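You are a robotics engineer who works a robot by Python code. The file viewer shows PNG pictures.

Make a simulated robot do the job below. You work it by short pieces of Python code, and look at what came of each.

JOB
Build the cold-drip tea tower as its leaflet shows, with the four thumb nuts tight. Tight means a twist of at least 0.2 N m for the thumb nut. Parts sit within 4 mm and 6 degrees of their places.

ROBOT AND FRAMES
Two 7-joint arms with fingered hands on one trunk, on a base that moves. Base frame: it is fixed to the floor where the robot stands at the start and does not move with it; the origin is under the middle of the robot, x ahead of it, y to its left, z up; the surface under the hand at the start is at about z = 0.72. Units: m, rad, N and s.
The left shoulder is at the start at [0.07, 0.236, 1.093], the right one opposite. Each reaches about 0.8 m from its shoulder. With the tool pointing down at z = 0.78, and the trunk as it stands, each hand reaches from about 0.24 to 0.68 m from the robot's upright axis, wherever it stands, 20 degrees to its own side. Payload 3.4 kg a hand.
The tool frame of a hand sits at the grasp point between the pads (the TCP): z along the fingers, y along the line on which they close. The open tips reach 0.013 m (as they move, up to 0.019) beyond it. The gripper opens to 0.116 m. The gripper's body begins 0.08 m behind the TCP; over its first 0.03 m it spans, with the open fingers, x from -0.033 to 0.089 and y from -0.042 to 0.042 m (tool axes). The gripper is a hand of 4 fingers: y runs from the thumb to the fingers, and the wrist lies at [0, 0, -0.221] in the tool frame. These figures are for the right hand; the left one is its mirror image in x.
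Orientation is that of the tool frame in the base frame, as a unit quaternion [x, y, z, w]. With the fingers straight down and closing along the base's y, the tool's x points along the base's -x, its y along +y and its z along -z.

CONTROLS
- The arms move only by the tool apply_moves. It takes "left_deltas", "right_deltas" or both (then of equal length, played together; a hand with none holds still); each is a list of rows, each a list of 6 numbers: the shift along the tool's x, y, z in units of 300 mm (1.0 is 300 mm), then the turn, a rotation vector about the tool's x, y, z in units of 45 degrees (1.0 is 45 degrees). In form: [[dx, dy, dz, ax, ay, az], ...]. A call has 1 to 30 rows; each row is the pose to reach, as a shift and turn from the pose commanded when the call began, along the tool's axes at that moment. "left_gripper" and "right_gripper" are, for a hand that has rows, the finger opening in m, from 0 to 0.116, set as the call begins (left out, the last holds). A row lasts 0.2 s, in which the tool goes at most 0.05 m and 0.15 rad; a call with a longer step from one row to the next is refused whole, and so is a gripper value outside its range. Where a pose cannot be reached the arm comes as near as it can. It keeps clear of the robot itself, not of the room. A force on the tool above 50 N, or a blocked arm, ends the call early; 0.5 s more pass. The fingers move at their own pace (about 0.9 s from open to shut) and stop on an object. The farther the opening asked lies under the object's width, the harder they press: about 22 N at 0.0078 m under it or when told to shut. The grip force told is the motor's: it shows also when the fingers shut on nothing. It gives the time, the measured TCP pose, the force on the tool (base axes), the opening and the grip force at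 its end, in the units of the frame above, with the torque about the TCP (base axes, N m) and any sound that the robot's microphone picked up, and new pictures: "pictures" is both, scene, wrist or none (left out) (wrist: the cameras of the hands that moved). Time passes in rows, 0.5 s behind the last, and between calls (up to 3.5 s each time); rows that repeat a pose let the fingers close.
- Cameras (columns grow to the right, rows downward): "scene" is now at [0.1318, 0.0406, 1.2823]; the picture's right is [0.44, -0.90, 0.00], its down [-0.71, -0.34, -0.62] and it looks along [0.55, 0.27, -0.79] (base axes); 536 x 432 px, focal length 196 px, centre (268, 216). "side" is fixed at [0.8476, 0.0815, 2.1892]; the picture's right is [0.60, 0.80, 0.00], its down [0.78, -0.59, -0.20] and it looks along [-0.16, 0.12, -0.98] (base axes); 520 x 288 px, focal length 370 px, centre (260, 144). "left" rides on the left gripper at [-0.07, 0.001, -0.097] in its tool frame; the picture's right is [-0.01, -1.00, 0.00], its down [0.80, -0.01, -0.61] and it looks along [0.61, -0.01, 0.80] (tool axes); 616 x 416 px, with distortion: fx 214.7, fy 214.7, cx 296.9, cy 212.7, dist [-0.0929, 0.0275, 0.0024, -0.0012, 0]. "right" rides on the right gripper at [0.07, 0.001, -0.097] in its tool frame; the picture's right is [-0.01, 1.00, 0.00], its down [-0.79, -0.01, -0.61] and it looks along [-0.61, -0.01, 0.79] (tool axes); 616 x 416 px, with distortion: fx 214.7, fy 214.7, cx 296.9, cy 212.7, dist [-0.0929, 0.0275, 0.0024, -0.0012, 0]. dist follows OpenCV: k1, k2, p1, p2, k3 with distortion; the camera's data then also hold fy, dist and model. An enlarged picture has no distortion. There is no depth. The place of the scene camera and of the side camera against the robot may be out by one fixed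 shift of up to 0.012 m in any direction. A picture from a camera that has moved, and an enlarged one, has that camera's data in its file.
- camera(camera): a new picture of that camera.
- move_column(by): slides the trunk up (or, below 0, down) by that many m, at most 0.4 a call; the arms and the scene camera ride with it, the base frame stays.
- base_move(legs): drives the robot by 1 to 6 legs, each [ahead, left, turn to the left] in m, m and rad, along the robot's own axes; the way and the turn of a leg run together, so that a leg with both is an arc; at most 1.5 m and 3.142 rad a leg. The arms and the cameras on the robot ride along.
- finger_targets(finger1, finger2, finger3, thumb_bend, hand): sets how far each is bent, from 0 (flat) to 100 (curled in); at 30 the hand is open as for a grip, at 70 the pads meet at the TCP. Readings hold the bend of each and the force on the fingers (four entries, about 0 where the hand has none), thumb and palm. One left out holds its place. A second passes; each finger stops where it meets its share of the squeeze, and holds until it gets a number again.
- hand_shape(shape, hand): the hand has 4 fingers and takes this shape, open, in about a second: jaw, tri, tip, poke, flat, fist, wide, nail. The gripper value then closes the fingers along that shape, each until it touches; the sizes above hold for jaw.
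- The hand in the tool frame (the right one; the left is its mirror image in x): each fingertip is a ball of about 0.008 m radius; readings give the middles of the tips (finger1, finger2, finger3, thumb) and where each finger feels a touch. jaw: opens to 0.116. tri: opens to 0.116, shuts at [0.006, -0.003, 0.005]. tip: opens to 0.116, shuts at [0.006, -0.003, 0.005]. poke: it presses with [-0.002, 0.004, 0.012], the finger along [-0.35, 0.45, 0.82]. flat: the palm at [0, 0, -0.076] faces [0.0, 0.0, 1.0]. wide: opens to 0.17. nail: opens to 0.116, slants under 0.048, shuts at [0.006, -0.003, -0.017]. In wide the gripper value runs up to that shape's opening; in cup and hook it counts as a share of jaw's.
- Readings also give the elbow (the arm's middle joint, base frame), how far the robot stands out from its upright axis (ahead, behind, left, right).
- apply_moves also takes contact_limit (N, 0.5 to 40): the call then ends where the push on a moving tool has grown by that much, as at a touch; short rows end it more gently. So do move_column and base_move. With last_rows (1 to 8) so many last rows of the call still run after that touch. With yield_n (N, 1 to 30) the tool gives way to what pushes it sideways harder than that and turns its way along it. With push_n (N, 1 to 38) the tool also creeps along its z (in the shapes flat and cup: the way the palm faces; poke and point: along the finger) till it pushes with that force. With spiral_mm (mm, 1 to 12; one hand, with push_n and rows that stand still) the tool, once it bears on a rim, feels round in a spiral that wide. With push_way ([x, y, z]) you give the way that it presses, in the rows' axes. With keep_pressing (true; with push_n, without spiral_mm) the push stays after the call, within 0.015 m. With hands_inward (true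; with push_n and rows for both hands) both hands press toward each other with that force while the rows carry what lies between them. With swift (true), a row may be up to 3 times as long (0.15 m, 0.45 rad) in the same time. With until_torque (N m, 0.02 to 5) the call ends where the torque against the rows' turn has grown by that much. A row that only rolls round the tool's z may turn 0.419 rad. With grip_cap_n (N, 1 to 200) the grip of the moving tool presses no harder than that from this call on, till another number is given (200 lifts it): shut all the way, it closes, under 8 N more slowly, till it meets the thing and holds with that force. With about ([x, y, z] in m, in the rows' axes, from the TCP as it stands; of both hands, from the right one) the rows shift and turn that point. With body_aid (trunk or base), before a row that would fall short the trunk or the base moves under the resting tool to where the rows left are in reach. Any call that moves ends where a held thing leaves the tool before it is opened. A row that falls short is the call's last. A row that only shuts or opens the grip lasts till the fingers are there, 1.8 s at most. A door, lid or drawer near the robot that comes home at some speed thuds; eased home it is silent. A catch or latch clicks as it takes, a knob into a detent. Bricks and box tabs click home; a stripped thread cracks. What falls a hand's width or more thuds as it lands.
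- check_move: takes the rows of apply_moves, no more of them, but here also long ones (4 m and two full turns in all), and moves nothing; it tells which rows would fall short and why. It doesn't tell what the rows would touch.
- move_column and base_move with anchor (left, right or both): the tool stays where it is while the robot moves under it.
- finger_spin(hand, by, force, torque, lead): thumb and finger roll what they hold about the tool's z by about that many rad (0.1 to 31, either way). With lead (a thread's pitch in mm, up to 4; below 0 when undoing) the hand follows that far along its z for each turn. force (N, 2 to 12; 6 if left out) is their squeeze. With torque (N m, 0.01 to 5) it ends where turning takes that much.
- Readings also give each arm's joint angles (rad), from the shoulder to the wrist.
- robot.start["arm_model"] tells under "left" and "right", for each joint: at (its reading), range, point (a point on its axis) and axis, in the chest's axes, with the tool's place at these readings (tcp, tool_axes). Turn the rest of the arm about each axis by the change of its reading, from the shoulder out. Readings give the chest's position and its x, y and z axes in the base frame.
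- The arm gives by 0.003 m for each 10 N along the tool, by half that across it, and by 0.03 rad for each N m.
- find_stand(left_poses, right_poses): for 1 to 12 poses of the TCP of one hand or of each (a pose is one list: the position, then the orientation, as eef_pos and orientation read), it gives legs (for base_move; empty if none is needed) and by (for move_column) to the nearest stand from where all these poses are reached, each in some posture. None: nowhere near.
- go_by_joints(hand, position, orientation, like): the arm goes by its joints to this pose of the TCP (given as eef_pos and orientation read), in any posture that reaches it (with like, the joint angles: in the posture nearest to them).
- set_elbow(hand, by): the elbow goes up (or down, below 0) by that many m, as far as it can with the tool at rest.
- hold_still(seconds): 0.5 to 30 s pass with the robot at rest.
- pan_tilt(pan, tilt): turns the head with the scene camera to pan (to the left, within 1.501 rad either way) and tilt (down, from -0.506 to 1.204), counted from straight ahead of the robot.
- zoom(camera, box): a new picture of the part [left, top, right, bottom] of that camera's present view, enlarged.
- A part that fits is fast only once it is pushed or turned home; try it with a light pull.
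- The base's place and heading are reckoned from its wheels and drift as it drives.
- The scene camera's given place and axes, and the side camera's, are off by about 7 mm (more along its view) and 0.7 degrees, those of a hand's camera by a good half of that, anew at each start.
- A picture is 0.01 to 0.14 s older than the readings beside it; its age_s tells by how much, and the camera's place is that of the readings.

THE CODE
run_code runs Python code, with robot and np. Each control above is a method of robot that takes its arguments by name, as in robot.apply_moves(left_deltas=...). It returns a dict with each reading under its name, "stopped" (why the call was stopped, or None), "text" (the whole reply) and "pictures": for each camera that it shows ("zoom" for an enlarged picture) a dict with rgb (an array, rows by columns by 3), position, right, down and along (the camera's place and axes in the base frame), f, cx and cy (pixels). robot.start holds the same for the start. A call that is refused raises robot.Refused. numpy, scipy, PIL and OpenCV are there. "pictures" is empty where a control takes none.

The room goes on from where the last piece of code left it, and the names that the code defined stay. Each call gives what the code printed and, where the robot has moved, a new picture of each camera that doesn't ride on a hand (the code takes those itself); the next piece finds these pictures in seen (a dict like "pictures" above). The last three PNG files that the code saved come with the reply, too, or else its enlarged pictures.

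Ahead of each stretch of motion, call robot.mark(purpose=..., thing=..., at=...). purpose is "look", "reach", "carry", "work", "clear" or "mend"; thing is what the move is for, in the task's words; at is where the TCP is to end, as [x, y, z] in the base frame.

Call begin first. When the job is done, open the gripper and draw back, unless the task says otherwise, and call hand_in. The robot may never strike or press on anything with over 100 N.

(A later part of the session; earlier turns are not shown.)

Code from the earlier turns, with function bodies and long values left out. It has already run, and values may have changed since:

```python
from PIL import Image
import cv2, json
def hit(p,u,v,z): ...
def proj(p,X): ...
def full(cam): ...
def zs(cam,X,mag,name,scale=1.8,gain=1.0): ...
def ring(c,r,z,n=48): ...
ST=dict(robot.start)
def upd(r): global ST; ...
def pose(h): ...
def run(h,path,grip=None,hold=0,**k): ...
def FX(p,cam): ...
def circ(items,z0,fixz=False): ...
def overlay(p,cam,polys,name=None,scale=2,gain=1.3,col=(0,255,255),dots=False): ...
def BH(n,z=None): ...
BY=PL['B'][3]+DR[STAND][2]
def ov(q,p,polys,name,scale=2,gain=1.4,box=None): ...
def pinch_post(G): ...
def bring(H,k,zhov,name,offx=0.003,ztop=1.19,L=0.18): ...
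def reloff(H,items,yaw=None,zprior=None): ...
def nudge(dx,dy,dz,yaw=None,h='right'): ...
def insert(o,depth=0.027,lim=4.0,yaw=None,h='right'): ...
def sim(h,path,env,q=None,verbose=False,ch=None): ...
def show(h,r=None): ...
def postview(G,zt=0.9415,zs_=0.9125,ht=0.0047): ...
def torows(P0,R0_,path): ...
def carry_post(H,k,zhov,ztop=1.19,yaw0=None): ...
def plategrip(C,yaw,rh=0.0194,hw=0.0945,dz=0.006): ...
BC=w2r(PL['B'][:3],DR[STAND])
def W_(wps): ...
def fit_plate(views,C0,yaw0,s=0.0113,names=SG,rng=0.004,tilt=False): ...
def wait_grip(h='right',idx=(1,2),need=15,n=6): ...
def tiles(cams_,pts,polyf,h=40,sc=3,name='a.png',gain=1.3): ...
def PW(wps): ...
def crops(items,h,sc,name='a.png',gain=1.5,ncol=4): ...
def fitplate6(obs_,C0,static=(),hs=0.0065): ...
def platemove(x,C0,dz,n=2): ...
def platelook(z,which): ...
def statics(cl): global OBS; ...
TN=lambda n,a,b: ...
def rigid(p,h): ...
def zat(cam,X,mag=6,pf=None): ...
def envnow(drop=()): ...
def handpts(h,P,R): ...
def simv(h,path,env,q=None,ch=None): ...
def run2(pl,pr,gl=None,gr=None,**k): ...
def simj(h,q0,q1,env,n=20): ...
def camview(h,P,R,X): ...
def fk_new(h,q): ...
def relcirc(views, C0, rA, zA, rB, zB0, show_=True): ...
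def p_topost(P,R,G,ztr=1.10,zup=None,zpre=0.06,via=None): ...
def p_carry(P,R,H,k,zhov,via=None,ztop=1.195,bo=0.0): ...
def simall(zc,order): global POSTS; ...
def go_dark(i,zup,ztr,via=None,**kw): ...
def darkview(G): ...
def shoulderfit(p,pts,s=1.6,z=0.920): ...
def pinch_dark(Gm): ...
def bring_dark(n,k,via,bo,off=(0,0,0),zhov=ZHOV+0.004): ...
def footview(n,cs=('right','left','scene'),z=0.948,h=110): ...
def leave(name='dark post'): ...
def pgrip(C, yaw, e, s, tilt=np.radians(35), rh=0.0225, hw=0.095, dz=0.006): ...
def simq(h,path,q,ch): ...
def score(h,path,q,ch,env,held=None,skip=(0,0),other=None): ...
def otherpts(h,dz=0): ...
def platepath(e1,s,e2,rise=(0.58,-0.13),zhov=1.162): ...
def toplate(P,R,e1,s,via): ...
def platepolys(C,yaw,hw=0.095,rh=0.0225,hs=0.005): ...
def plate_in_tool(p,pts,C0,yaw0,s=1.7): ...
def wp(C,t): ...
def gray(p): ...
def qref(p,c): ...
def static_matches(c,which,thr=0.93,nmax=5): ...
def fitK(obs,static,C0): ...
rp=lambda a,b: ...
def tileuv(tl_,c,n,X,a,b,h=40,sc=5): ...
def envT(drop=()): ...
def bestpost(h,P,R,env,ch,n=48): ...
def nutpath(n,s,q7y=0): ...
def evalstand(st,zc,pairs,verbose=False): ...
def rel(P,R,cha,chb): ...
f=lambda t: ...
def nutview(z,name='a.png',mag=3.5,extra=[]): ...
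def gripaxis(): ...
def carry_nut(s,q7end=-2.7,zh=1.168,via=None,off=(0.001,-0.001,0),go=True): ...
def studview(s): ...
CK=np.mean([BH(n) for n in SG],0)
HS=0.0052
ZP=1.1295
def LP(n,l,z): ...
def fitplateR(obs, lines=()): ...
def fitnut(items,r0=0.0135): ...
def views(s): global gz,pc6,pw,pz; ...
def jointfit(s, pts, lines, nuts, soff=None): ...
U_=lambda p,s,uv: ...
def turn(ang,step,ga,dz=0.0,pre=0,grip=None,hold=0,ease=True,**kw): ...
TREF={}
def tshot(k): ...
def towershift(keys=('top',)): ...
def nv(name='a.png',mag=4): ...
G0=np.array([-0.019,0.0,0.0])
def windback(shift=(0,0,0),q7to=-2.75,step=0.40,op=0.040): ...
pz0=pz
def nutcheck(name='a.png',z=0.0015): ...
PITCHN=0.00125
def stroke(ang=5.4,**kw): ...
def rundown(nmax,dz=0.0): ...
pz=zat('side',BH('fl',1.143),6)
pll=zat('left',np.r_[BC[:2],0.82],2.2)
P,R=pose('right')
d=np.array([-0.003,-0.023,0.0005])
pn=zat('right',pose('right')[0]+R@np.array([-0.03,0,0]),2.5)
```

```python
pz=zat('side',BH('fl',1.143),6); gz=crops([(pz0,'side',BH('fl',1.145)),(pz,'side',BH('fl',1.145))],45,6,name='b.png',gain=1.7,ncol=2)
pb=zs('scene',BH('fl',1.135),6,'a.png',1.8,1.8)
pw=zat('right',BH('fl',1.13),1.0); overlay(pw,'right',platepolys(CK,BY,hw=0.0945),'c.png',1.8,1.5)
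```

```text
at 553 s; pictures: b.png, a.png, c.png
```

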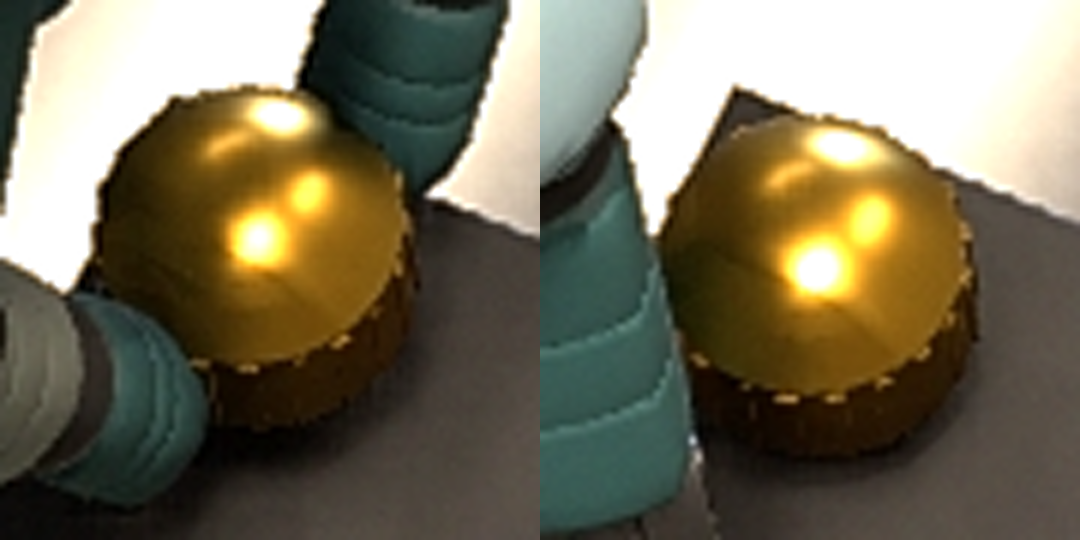

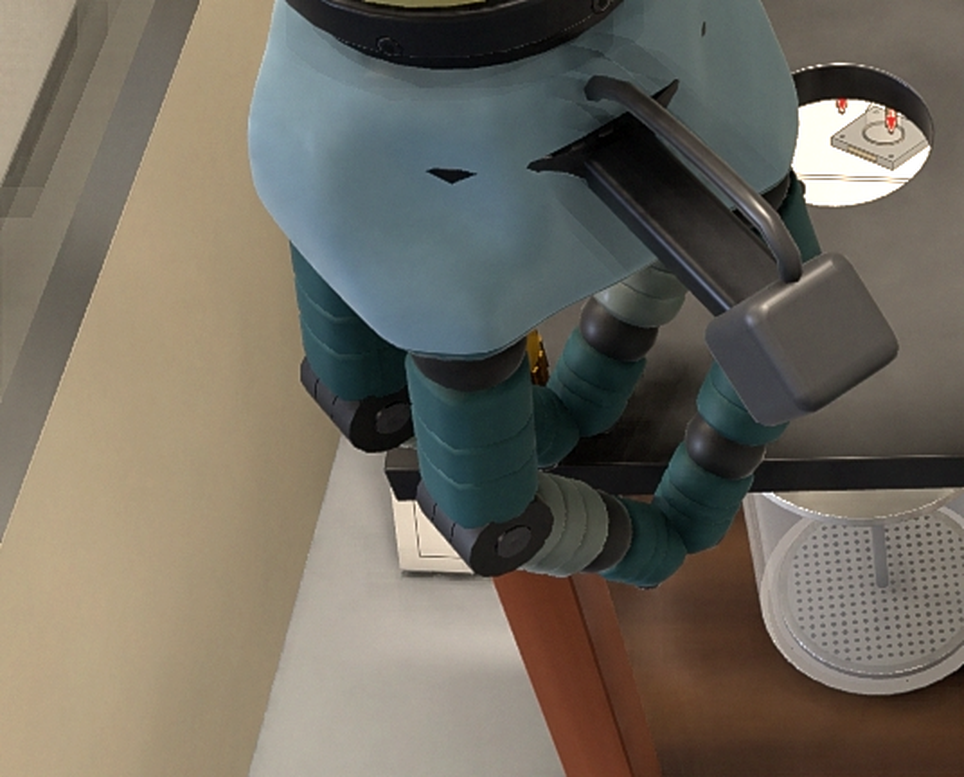

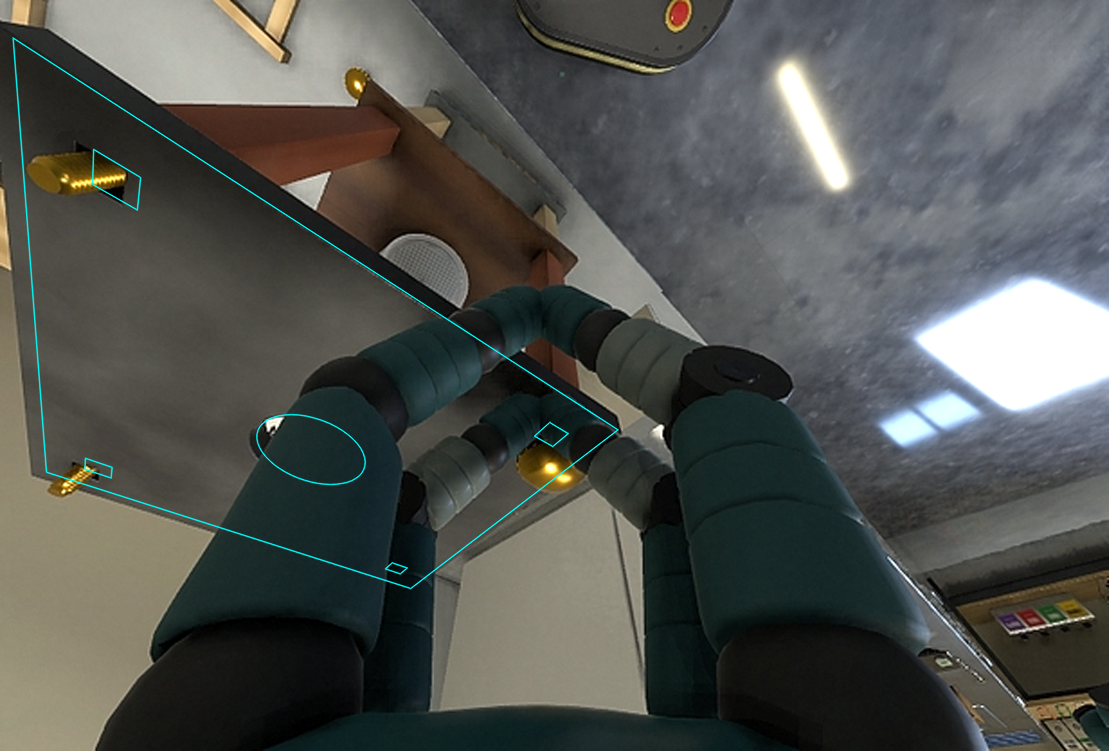

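```python
qz=FX(pz,'side')
cr=gz(734,86)[2]; Xc=hit(qz,*cr,ZP); ctr=Xc+Rz(BY)@[0.0195,-0.0195,0]
ringpts=[gz(*uv)[2] for uv in [(700,360),(748,387),(788,398),(836,398),(884,382),(922,356),(952,320),(966,275),(966,232),(835,116),(880,127),(790,116)]]
for h in (0.010,0.012,0.014,0.016):
    c_,e=circ([(pz,'side',1,ringpts)],ZP+h,True); print(h,(Rz(-BY)@np.r_[c_[:2]-ctr[:2],0]).round(4),c_[2].round(4),e)
print(Xc-LP('fl',(-0.0195,0.0195),ZP))
pw6=zat('right',BH('fr',1.135),3); overlay(pw6,'right',[],'a.png',1.5,1.6)
```

```text
0.01 [-0.0024  0.0019  0.    ] 0.0139 0.0001
0.012 [-0.0016  0.0009  0.    ] 0.0138 0.0001
0.014 [-0.0009 -0.0002  0.    ] 0.0138 0.0001
0.016 [-0.0001 -0.0012  0.    ] 0.0138 0.0001
[-0.0011  0.002   0.    ]
at 553 s; pictures: a.png
```

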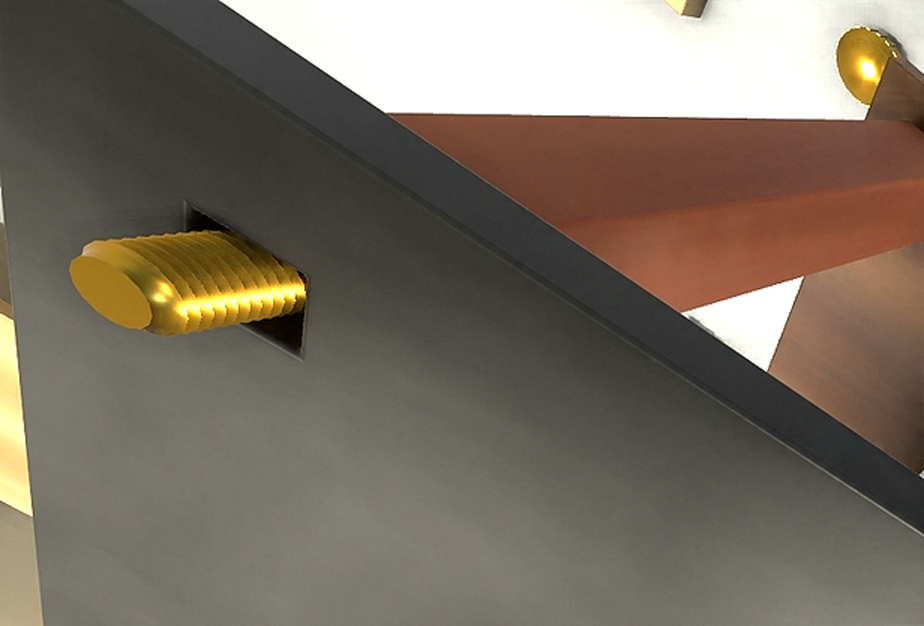

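```python
mp=fitplateR([(pw,1.8,(55,491),BH('br',1.142),2),(pw,1.8,(33,475),LP('br',(0.0195,-0.0195),ZP),2),(pw6,1.5,(110,292),BH('fr',1.142),6),
  (pw6,1.5,(185,201),LP('fr',(-HS,-HS),ZP),3),(pw6,1.5,(311,277),LP('fr',(-HS,HS),ZP),3),(pw6,1.5,(303,360),LP('fr',(HS,HS),ZP),3),(pn,1.5,(627,273),LP('fl',(-0.0195,0.0195),ZP),2)])
P,R=pose('right'); Sx=mp(BH('fl',ZP)); print(Sx,R.T@(Sx-P))
q_=FX(pn,'right')
for h in (0.012,0.013,0.014,0.015):
    c_,e=circ([(pn,'right',1.5,[(405,335),(412,312),(432,297),(458,288),(553,358),(412,358)])],Sx[2]+h,True); print(h,(c_[:2]-Sx[:2]).round(4),c_[2].round(4),e)
```

```text
plate [-0.0011 -0.0018  0.0039  0.0007  0.0003 -0.0055] res [ 1.2  1.8  0.   0.   1.2  1.7 -0.1 -0.8 -0.3 -1.  -0.1 -0.1 -0.7  0.3]
[0.2432 0.3629 1.1335] [-0.0419  0.0063  0.0158]
0.012 [0.0006 0.0018] 0.0141 0.0003
0.013 [0.0002 0.0007] 0.014 0.0003
0.014 [-0.0002 -0.0004] 0.0138 0.0003
0.015 [-0.0006 -0.0015] 0.0137 0.0003
at 553 s; pictures: none, as the robot has not moved
```

```python
P,R=pose('right'); L=lambda x_,y_,z_:(P+np.r_[(R@[x_,y_,0])[:2],-z_],R)
robot.mark(purpose='mend',thing='thumb nut',at=[float(x_) for x_ in L(-0.0229,0.0063,0.002)[0]])
r=run('right',[L(0.002,0.002,0),L(0.002,0.005,0),L(0.0,0.0063,0.0005),L(-0.011,0.0063,0.0015),L(-0.020,0.0063,0.002),L(-0.0229,0.0063,0.002)],grip=0.040); show('right'); print(ST['right_fingertips'],ST.get('right_touch'))
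pn=nutcheck(z=0.0); print(towershift())
```

```text
right t=555.0 stop: None | P [0.2354 0.3445 1.145 ] tb [0.3576 0.215  1.145 ] z [ 0.009 -0.003 -1.   ] yaw 1.179 F [-0.1, -0.5, 0.1] T [0.01, 0.0, -0.02] gap 0.0395 ff [0.1, 0.0, 0.0, 0.0, 0.1, 0.1] q [ 2.    0.58 -1.82  1.92 -1.25  1.46  2.65] elbow [ 0.4  -0.09  1.39] chestz 1.3016 []
[[0.0194, 0.0277, 0.0051], [-0.0192, 0.0282, 0.0054], [-0.0193, -0.0278, 0.0044], [0.0187, -0.0275, 0.005]] None
{'ctr': [0.2, 1.2]}
at 555 s; pictures: scene, side, a.png
```

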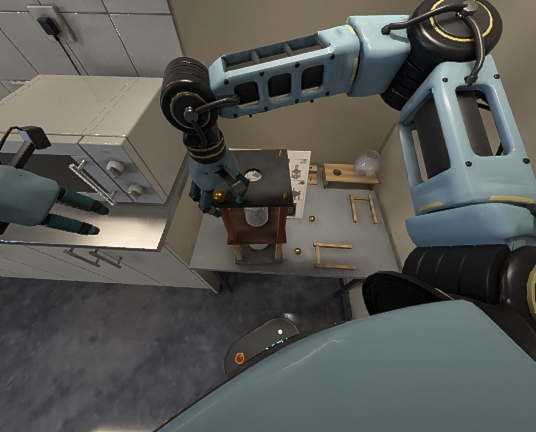

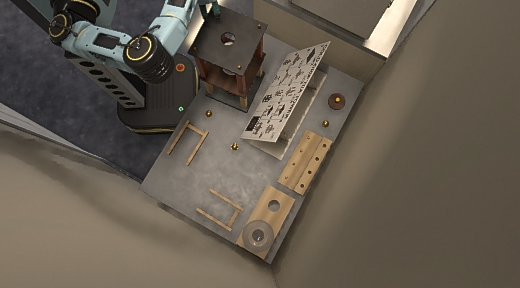

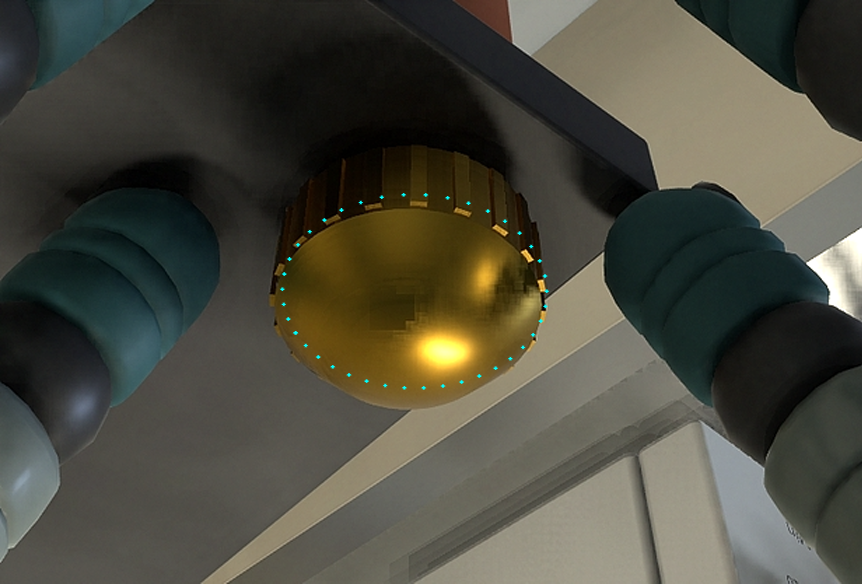

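```python
windback(q7to=1.08,step=0.25); pn=nutcheck(z=-0.001); print(towershift())
pw=zat('right',BH('fl',1.13),1.0); overlay(pw,'right',platepolys(CK,BY,hw=0.0945),'c.png',1.8,1.5)
```

```text
t 557.6 back q7 1.01 axis moved [0.0024 0.0013 0.0006] z 1.1457 F [0.6, -0.1, 0.2] ff [0.0, 0.1, 0.0, 0.0, 0.0, 0.1] None [ 1.87  0.62 -1.7   1.85 -1.33  1.55  1.01]
{}
at 558 s; pictures: scene, side, a.png, c.png
```

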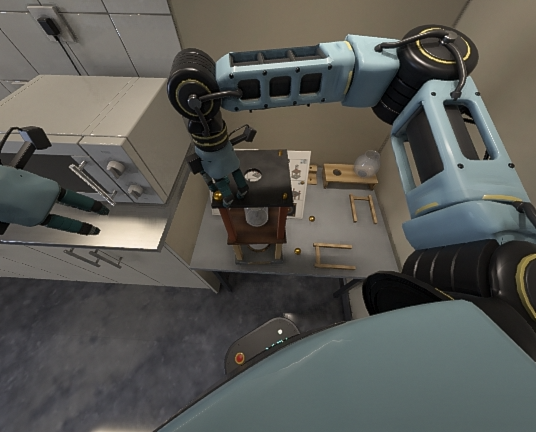

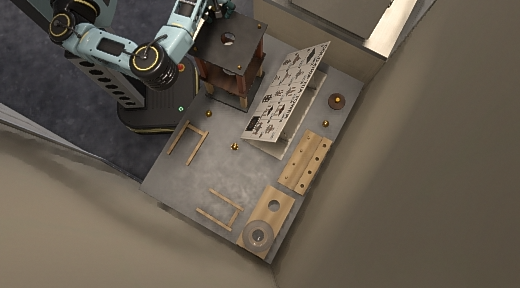

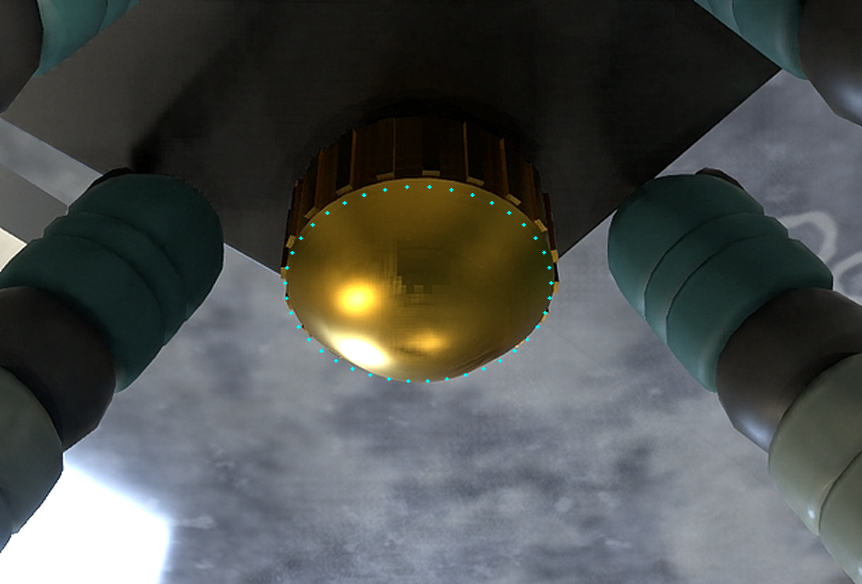

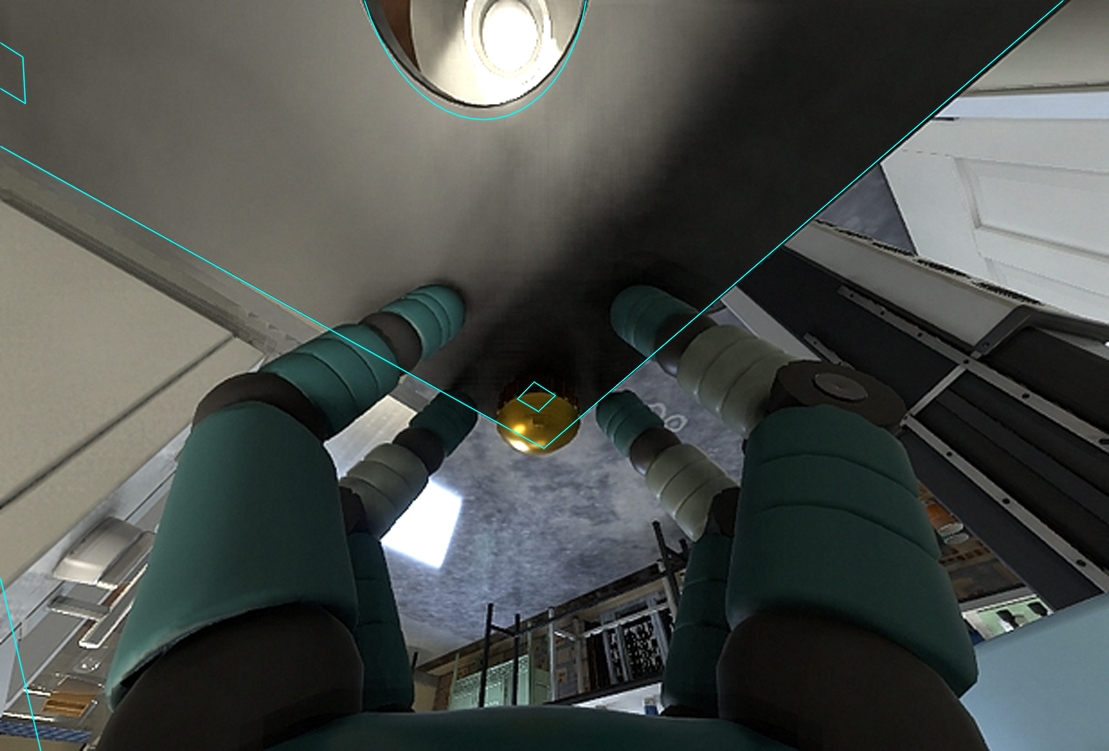

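```python
robot.mark(purpose='work',thing='thumb nut',at=[float(x_) for x_ in pose('right')[0]])
P,R=pose('right'); d=R@np.array([0.0007,0,0]); d[2]=0
r=run('right',[(P+d,R)]*2,grip=0.0,grip_cap_n=200); wait_grip(n=3); show('right'); print(ST['right_fingertips'],ST.get('right_touch'),ST.get('right_mean force'))
pn=nutcheck(z=-0.001)
```

```text
right t=560.0 stop: stopped in row 2 (right hand): the held thing left the tool; the commanded pose is now the measured one | P [0.2623 0.3546 1.1458] tb [0.3862 0.213  1.1458] z [ 0.005 -0.003 -1.   ] yaw 2.749 F [0.5, 1.4, -0.8] T [-0.01, -0.04, -0.03] gap 0.0047 ff [0.1, 19.1, 19.0, 0.0, 0.1, 0.0] q [ 1.87  0.62 -1.7   1.85 -1.33  1.55  1.01] elbow [ 0.41 -0.09  1.37] chestz 1.3021 []
[[0.019, 0.0066, 0.0041], [-0.0189, 0.0171, 0.0046], [-0.0183, -0.0182, 0.0039], [0.0194, -0.0021, 0.0042]] [None, [-0.0175, 0.0126, 0.0035], [-0.019, -0.0139, 0.0039], None] None
at 560 s; pictures: scene, side, a.png
```

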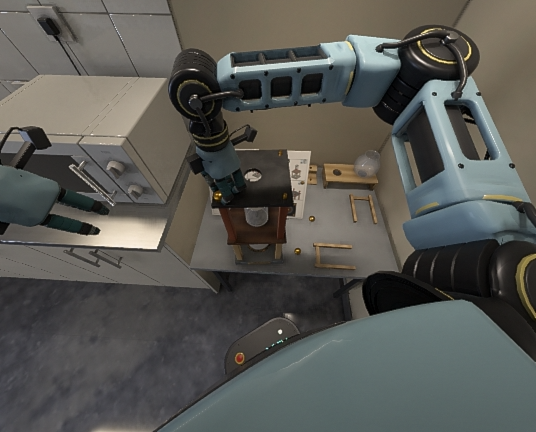

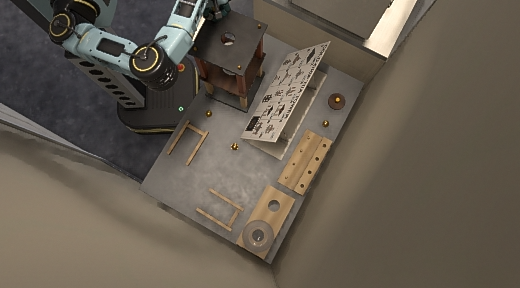

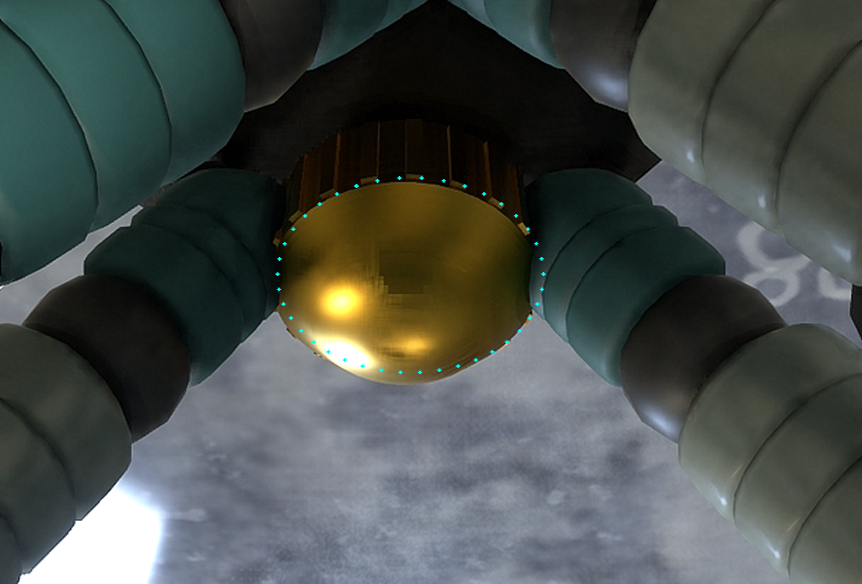

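```python
def torque(n=3):
    L=[np.r_[ST['right_ft_torque'],ST['right_wrist_force']]]
    for i in range(n): upd(robot.hold_still(seconds=0.5)); L.append(np.r_[ST['right_ft_torque'],ST.get('right_mean force',ST['right_wrist_force'])])
    L=np.array(L); P,R=pose('right'); Fm=L[1:,3:].mean(0) if n else L[0,3:]; tz=L[:,2]-np.cross(R@G0,Fm)[2]
    print('torque about the nut',tz.round(2),'mean %.3f'%tz.mean(),'F',Fm.round(1),'ff',ST['right_finger forces']); return tz.mean()
r=turn(1.3,0.05,G0,dz=PITCHN*1.3/(2*np.pi),ease=False,until_torque=0.12); tq=torque(1); pn=nutcheck(z=-0.001); print(towershift())
```

```text
t 561.2 q7 1.01->1.13 axis moved [-0.0003  0.     -0.0001] z 1.1457 F [0.4, 0.7, 1.1] T [0.01, 0.03, 0.09] ff [19.4, 19.9] y [0.0171, -0.0182] stopped in row 4 (right hand): the torque grew by the amount asked; the commanded pose is now the measured one []
torque about the nut [0.1 0.1] mean 0.101 F [-0.   0.7  1.4] ff [0.1, 19.4, 20.1, 0.1, 0.1, 0.0]
{'ctr': [-1.2, -1.7]}
at 562 s; pictures: scene, side, a.png
```

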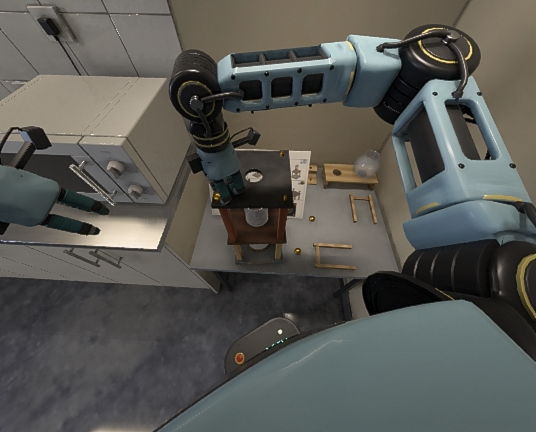

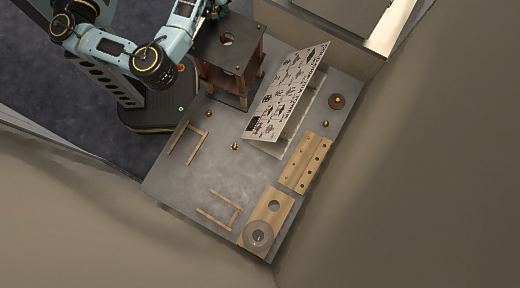

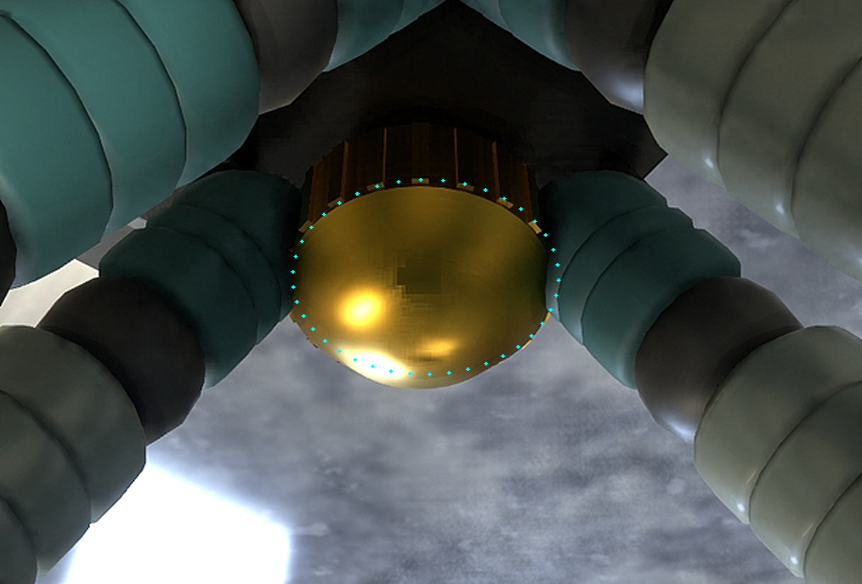

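```python
def platepose():
    # centre shift (mm) and turn (deg) of the black plate from the fixed camera
    p1=tshot('top'); q=FX(p1,'side'); g0,g1=gray(TREF['top']),gray(p1); out=[]
    for X,hh in ((CK,44),(LP('bl',(0.008,0.008),ZP),30),(LP('br',(0.008,-0.008),ZP),30)):
        a,b=np.round(proj(q,X)).astype(int); ss=26
        G0_=cv2.copyMakeBorder(g0,80,80,80,80,cv2.BORDER_REPLICATE); G1_=cv2.copyMakeBorder(g1,80,80,80,80,cv2.BORDER_REPLICATE); a+=80; b+=80
        m=cv2.matchTemplate(G1_[b-hh-ss:b+hh+ss+1,a-hh-ss:a+hh+ss+1],G0_[b-hh:b+hh+1,a-hh:a+hh+1],cv2.TM_CCOEFF_NORMED); j,i_=np.unravel_index(m.argmax(),m.shape)
        out.append(((1000*(hit(q,a-80+i_-ss,b-80+j-ss,ZP)-hit(q,a-80,b-80,ZP))[:2]).round(1).tolist(),round(float(m.max()),2)))
    return out
print(platepose())
r=turn(0.15,0.025,G0,ease=False,until_torque=0.10); tq=torque(1); pn=nutcheck(z=-0.001); print(platepose(),towershift(('base',)))
pzz=zs('side',np.r_[BC[:2],1.0],3.2,'b.png',2.0,1.4)
```

```text
[([-1.3, -1.7], 0.94), ([2.1, -2.9], 0.89), ([-1.8, -5.1], 0.92)]
t 563.1 q7 1.13->1.19 axis moved [-0.      0.0002 -0.0009] z 1.1448 F [-0.1, 0.5, 1.1] T [0.02, 0.0, 0.19] ff [20.3, 20.6] y [0.0171, -0.0182] stopped in row 4 (right hand): the torque grew by the amount asked; the commanded pose is now the measured one []
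torque about the nut [0.19 0.23] mean 0.207 F [-0.7  0.2  1.6] ff [0.1, 20.3, 20.6, 0.0, 0.1, 0.0]
[([-1.6, -2.1], 0.91), ([2.7, -4.1], 0.89), ([-2.3, -6.6], 0.89)] {'base': [-0.0, -0.0]}
at 564 s; pictures: scene, side, a.png, b.png
```

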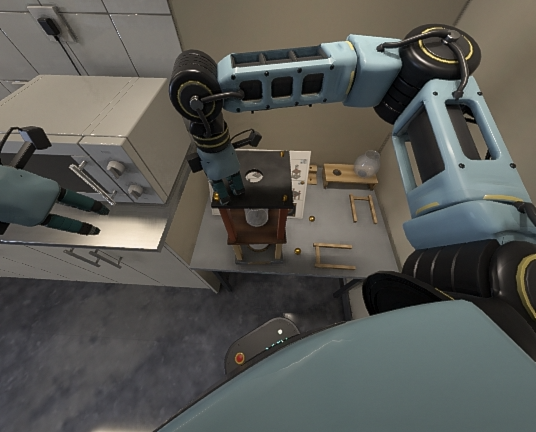

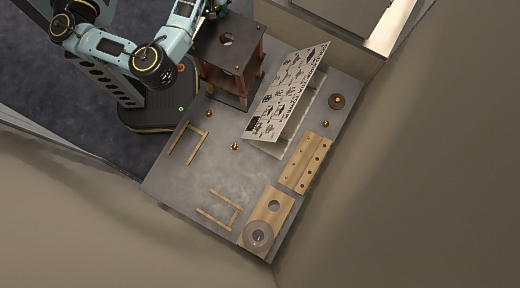

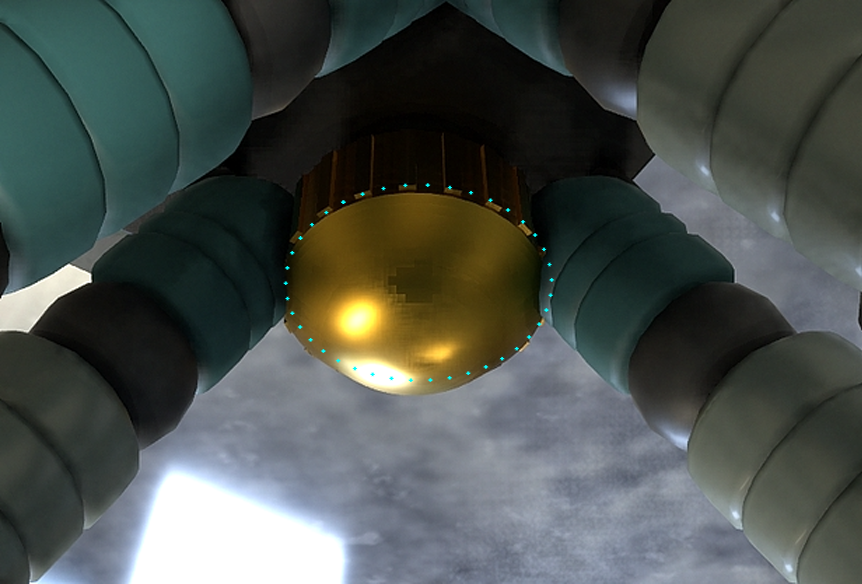

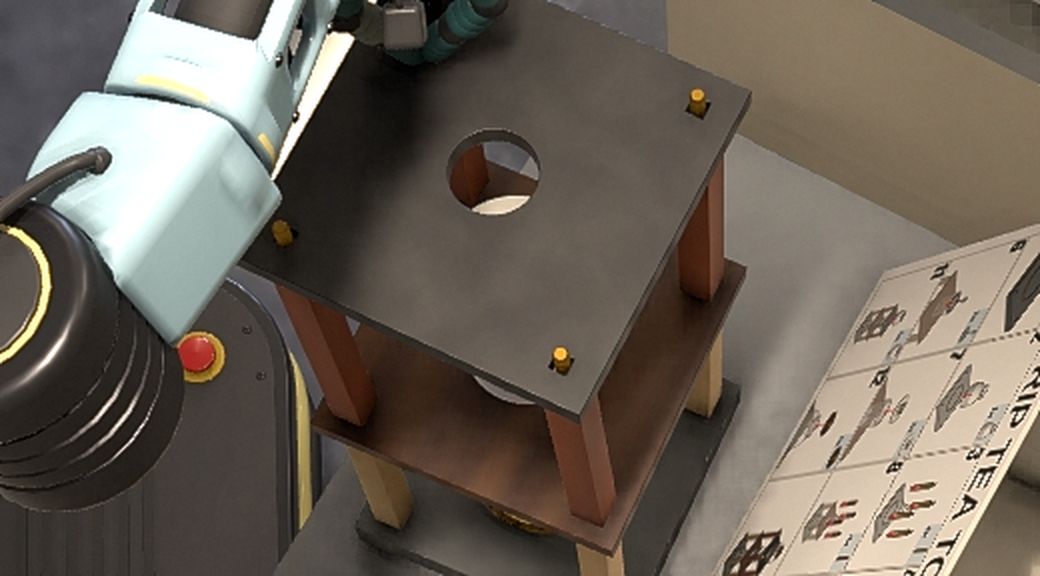

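```python
r=turn(0.12,0.02,G0,ease=False,until_torque=0.10); tq=torque(1); pn=nutcheck(z=-0.001); print(platepose(),towershift(('base',)))
```

```text
t 565.5 q7 1.19->1.31 axis moved [ 0.0006  0.0002 -0.0001] z 1.1447 F [2.2, -1.0, 1.8] T [-0.07, -0.06, 0.06] ff [18.7, 17.7] y [0.0171, -0.0182] None []
torque about the nut [0.08 0.08] mean 0.077 F [ 2.2 -0.7  1.7] ff [0.1, 18.8, 17.7, 0.0, 0.1, 0.1]
[([-2.8, 0.1], 0.89), ([0.5, -0.3], 0.89), ([-4.4, -3.1], 0.51)] {'base': [-0.0, -0.0]}
at 566 s; pictures: scene, side, a.png
```

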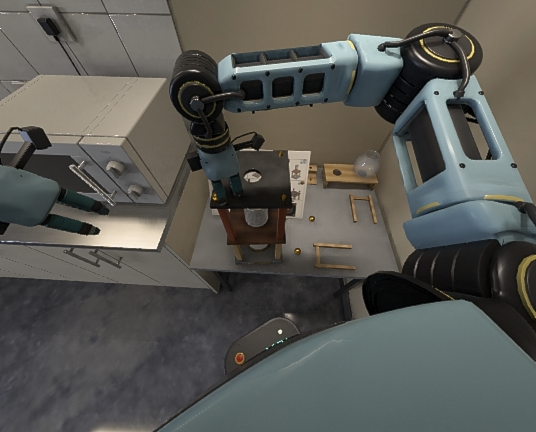

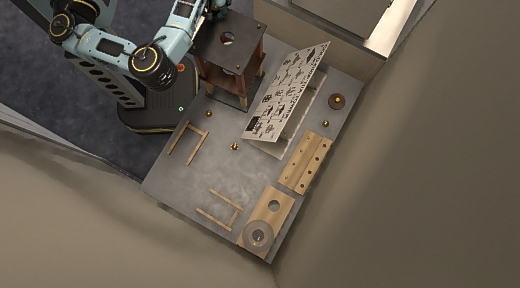

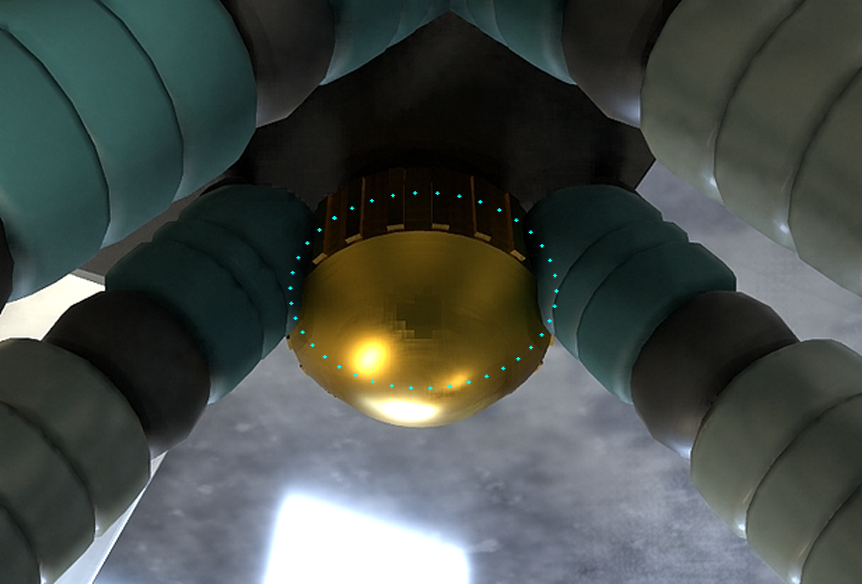

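```python
P,R=pose('right'); r=run('right',[(P,R)],grip=0.040); show('right'); print(ST['right_fingertips'])
pn=nutcheck(z=-0.001); print(platepose(),towershift(('base',)))
pzz=zs('side',np.r_[BC[:2],1.0],3.2,'b.png',2.0,1.4)
```

```text
right t=568.0 stop: None | P [0.2595 0.3501 1.1447] tb [0.3818 0.2101 1.1447] z [ 0.002 -0.007 -1.   ] yaw 2.454 F [-1.2, -0.6, 2.3] T [0.02, -0.05, 0.02] gap 0.0392 ff [0.1, 0.1, 1.0, 0.1, 0.7, 0.1] q [ 1.88  0.63 -1.71  1.87 -1.32  1.54  1.32] elbow [ 0.41 -0.09  1.37] chestz 1.3024 []
[[0.0185, 0.0272, 0.0053], [-0.0193, 0.0291, 0.0052], [-0.0196, -0.029, 0.0051], [0.019, -0.0266, 0.0046]]
[([-0.1, 0.8], 0.99), ([1.1, 0.5], 0.88), ([-0.3, -0.4], 0.94)] {'base': [0.0, -0.0]}
at 568 s; pictures: scene, side, a.png, b.png
```

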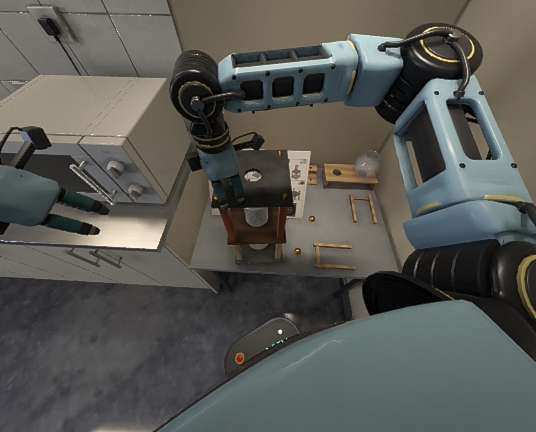

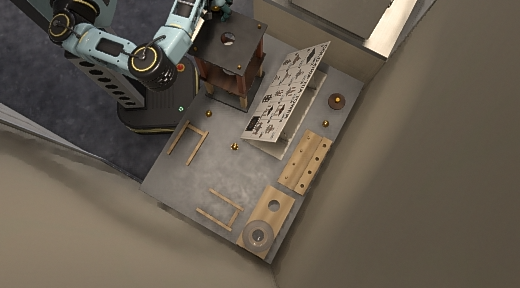

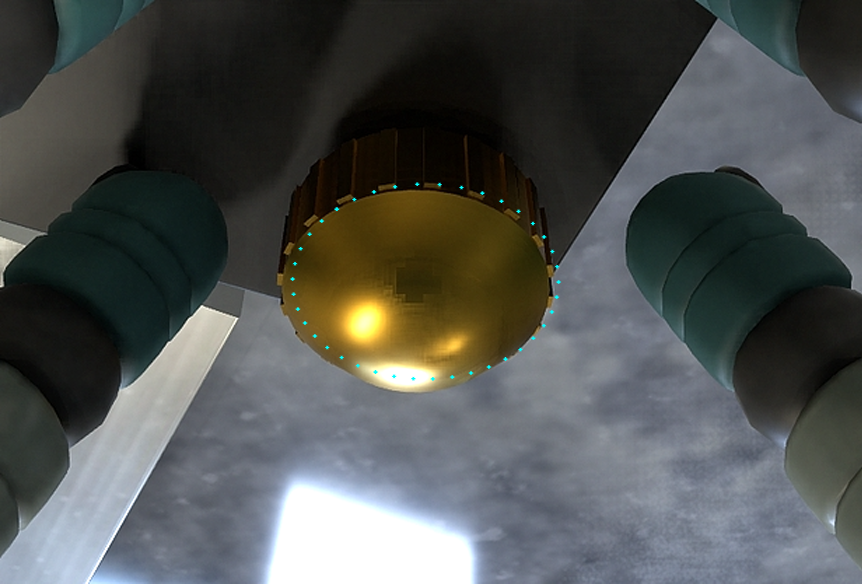

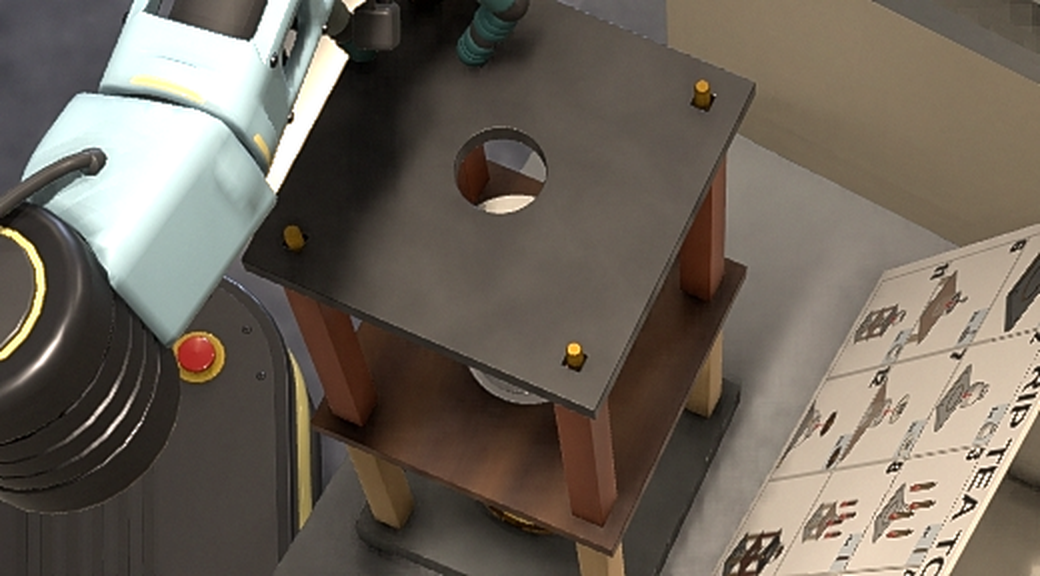

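```python
NBOX=None
def nutpix(name=None):
    # lower outline of the dome in a fixed zoom of the hand camera: (column of its middle, lowest row), 7 px per mm
    global NBOX
    if NBOX is None:
        P,R=pose('right'); a,b=proj(FX(rigid(full('right'),'right'),'right'),P+R@np.array([-0.019,0,-0.001])); NBOX=[float(a-77),float(b-52),float(a+77),float(b+52)]
    p=robot.zoom(camera='right',box=NBOX)['pictures']['zoom']; im=np.asarray(p['rgb']).astype(np.uint8); hsv=cv2.cvtColor(cv2.GaussianBlur(im,(3,3),0),cv2.COLOR_RGB2HSV)
    m=((hsv[...,0]>=15)&(hsv[...,0]<=32)&(hsv[...,1]>140)&(hsv[...,2]>25))|((hsv[...,2]>240)&(im[...,0].astype(int)-im[...,2]>25))
    m[:120]=0; m[:,:170]=0; m[:,450:]=0; m=cv2.morphologyEx(m.astype(np.uint8),cv2.MORPH_OPEN,np.ones((3,3)))
    n,lab,st,_=cv2.connectedComponentsWithStats(m); k=1+np.argmax(st[1:,4]); hull=cv2.convexHull(np.argwhere(lab==k)[:,::-1].astype(np.int32))
    mm=np.zeros_like(m); cv2.fillConvexPoly(mm,hull,1); ys=np.where(mm.any(1))[0]; yb=ys.max(); cx=np.mean([np.where(mm[y_])[0][[0,-1]].mean() for y_ in range(yb-55,yb-25)])
    if name: im=np.clip(im*1.4,0,255).astype(np.uint8); cv2.polylines(im,[hull],True,(0,255,255),1); Image.fromarray(im).resize((862,582)).save(name)
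    return np.array([round(cx,1),yb])
print(nutpix())
robot.mark(purpose='work',thing='thumb nut',at=[float(x_) for x_ in pose('right')[0]])
P,R=pose('right'); d=R@np.array([-0.0014,-0.001,0]); d[2]=0.0008
r=run('right',[(P+d,R)]); print(nutpix(),ST['right_finger forces'],pose('right')[0]-P)
pn=nutcheck(z=-0.001); nutpix('b.png')
```

```text
[300.5 265. ]
[313.7 261. ] [0.0, 0.0, 0.1, 0.1, 0.1, 0.0] [0.001  0.0015 0.0012]
at 569 s; pictures: scene, side, a.png, b.png
```

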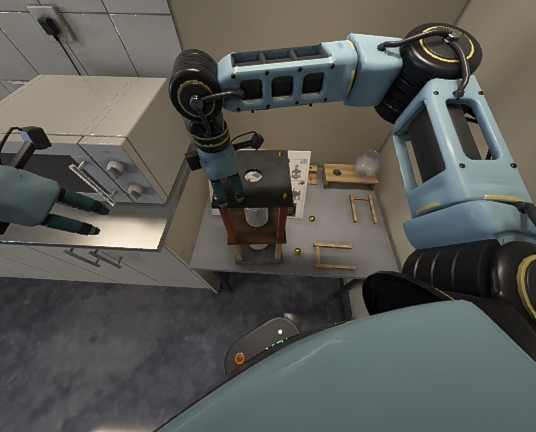

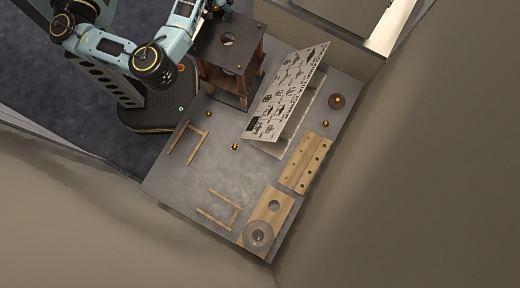

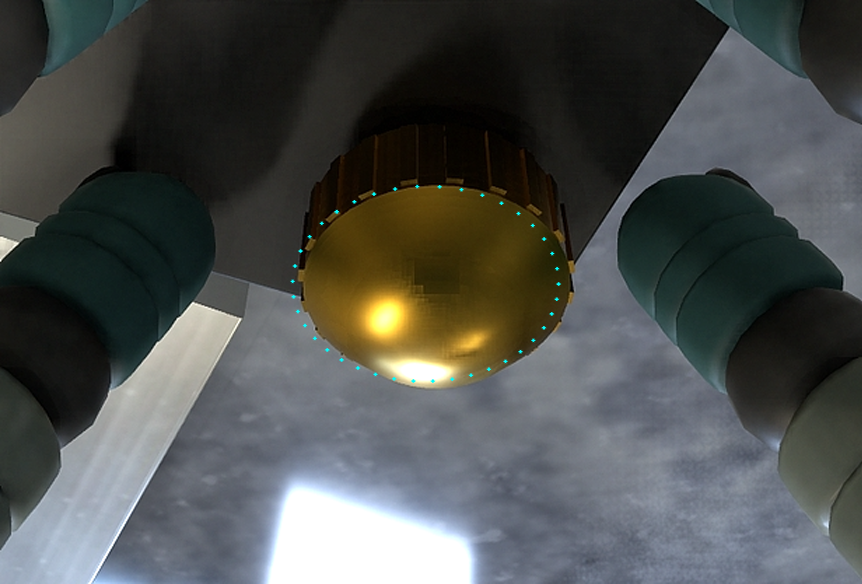

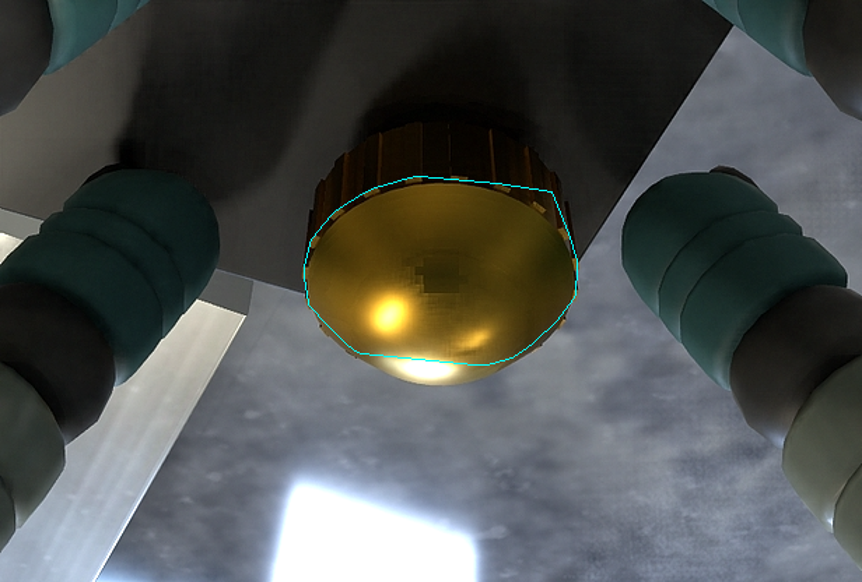

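```python
from scipy.ndimage import map_coordinates,gaussian_filter
def nutoff(z=0.0,name=None,rng=0.006):
    # offset (mm) of the nut's axis from the rear pinch, for the dome's edge at tool z
    P,R=pose('right'); p=rigid(robot.zoom(camera='right',box=NBOX)['pictures']['zoom'],'right'); q=FX(p,'right')
    im=np.asarray(p['rgb']).astype(float); g=gaussian_filter(np.log(im[...,0]+im[...,1]+25),0.8)
    t=np.linspace(-1.15,1.15,60); c=np.c_[np.cos(t),np.sin(t),0*t]
    def sc(ex,ey):
        C=np.array([-0.019+ex,ey,z]); a=proj(q,P+(C+c*0.0132)@R.T)-0.5; b=proj(q,P+(C+c*0.01375)@R.T)-0.5
        d=map_coordinates(g,a[:,::-1].T,order=1)-map_coordinates(g,b[:,::-1].T,order=1); return np.mean(np.sqrt(np.abs(d)))
    G=np.arange(-rng,rng+1e-9,0.0004); S=np.array([[sc(a,b) for b in G[3:-3]] for a in G]); i,j=np.unravel_index(S.argmax(),S.shape); e0=np.array([G[i],G[3+j]])
    F_=np.arange(-0.0004,0.00041,0.0001); S=np.array([[sc(e0[0]+a,e0[1]+b) for b in F_] for a in F_]); i,j=np.unravel_index(S.argmax(),S.shape); e=e0+[F_[i],F_[j]]
    if name: ov(q,p,[y_[None] for y_ in P+(ring([-0.019+e[0],e[1]],0.0135,z,40))@R.T],name,1.4,1.4)
    return (e*1000).round(1)
print(nutoff(0.0002))
P,R=pose('right'); d=R@np.array([-0.0012,0.0012,0]); d[2]=0
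r=run('right',[(P+d,R)]); print(nutoff(0.0002,'a.png'),ST['right_finger forces'],pose('right')[0]-P)
```

```text
[-0.8  1.2]
[1.2 0.1] [0.1, 0.1, 0.1, 0.1, 0.0, 0.0] [-0.0018  0.0012  0.0006]
at 569 s; pictures: scene, side, a.png
```

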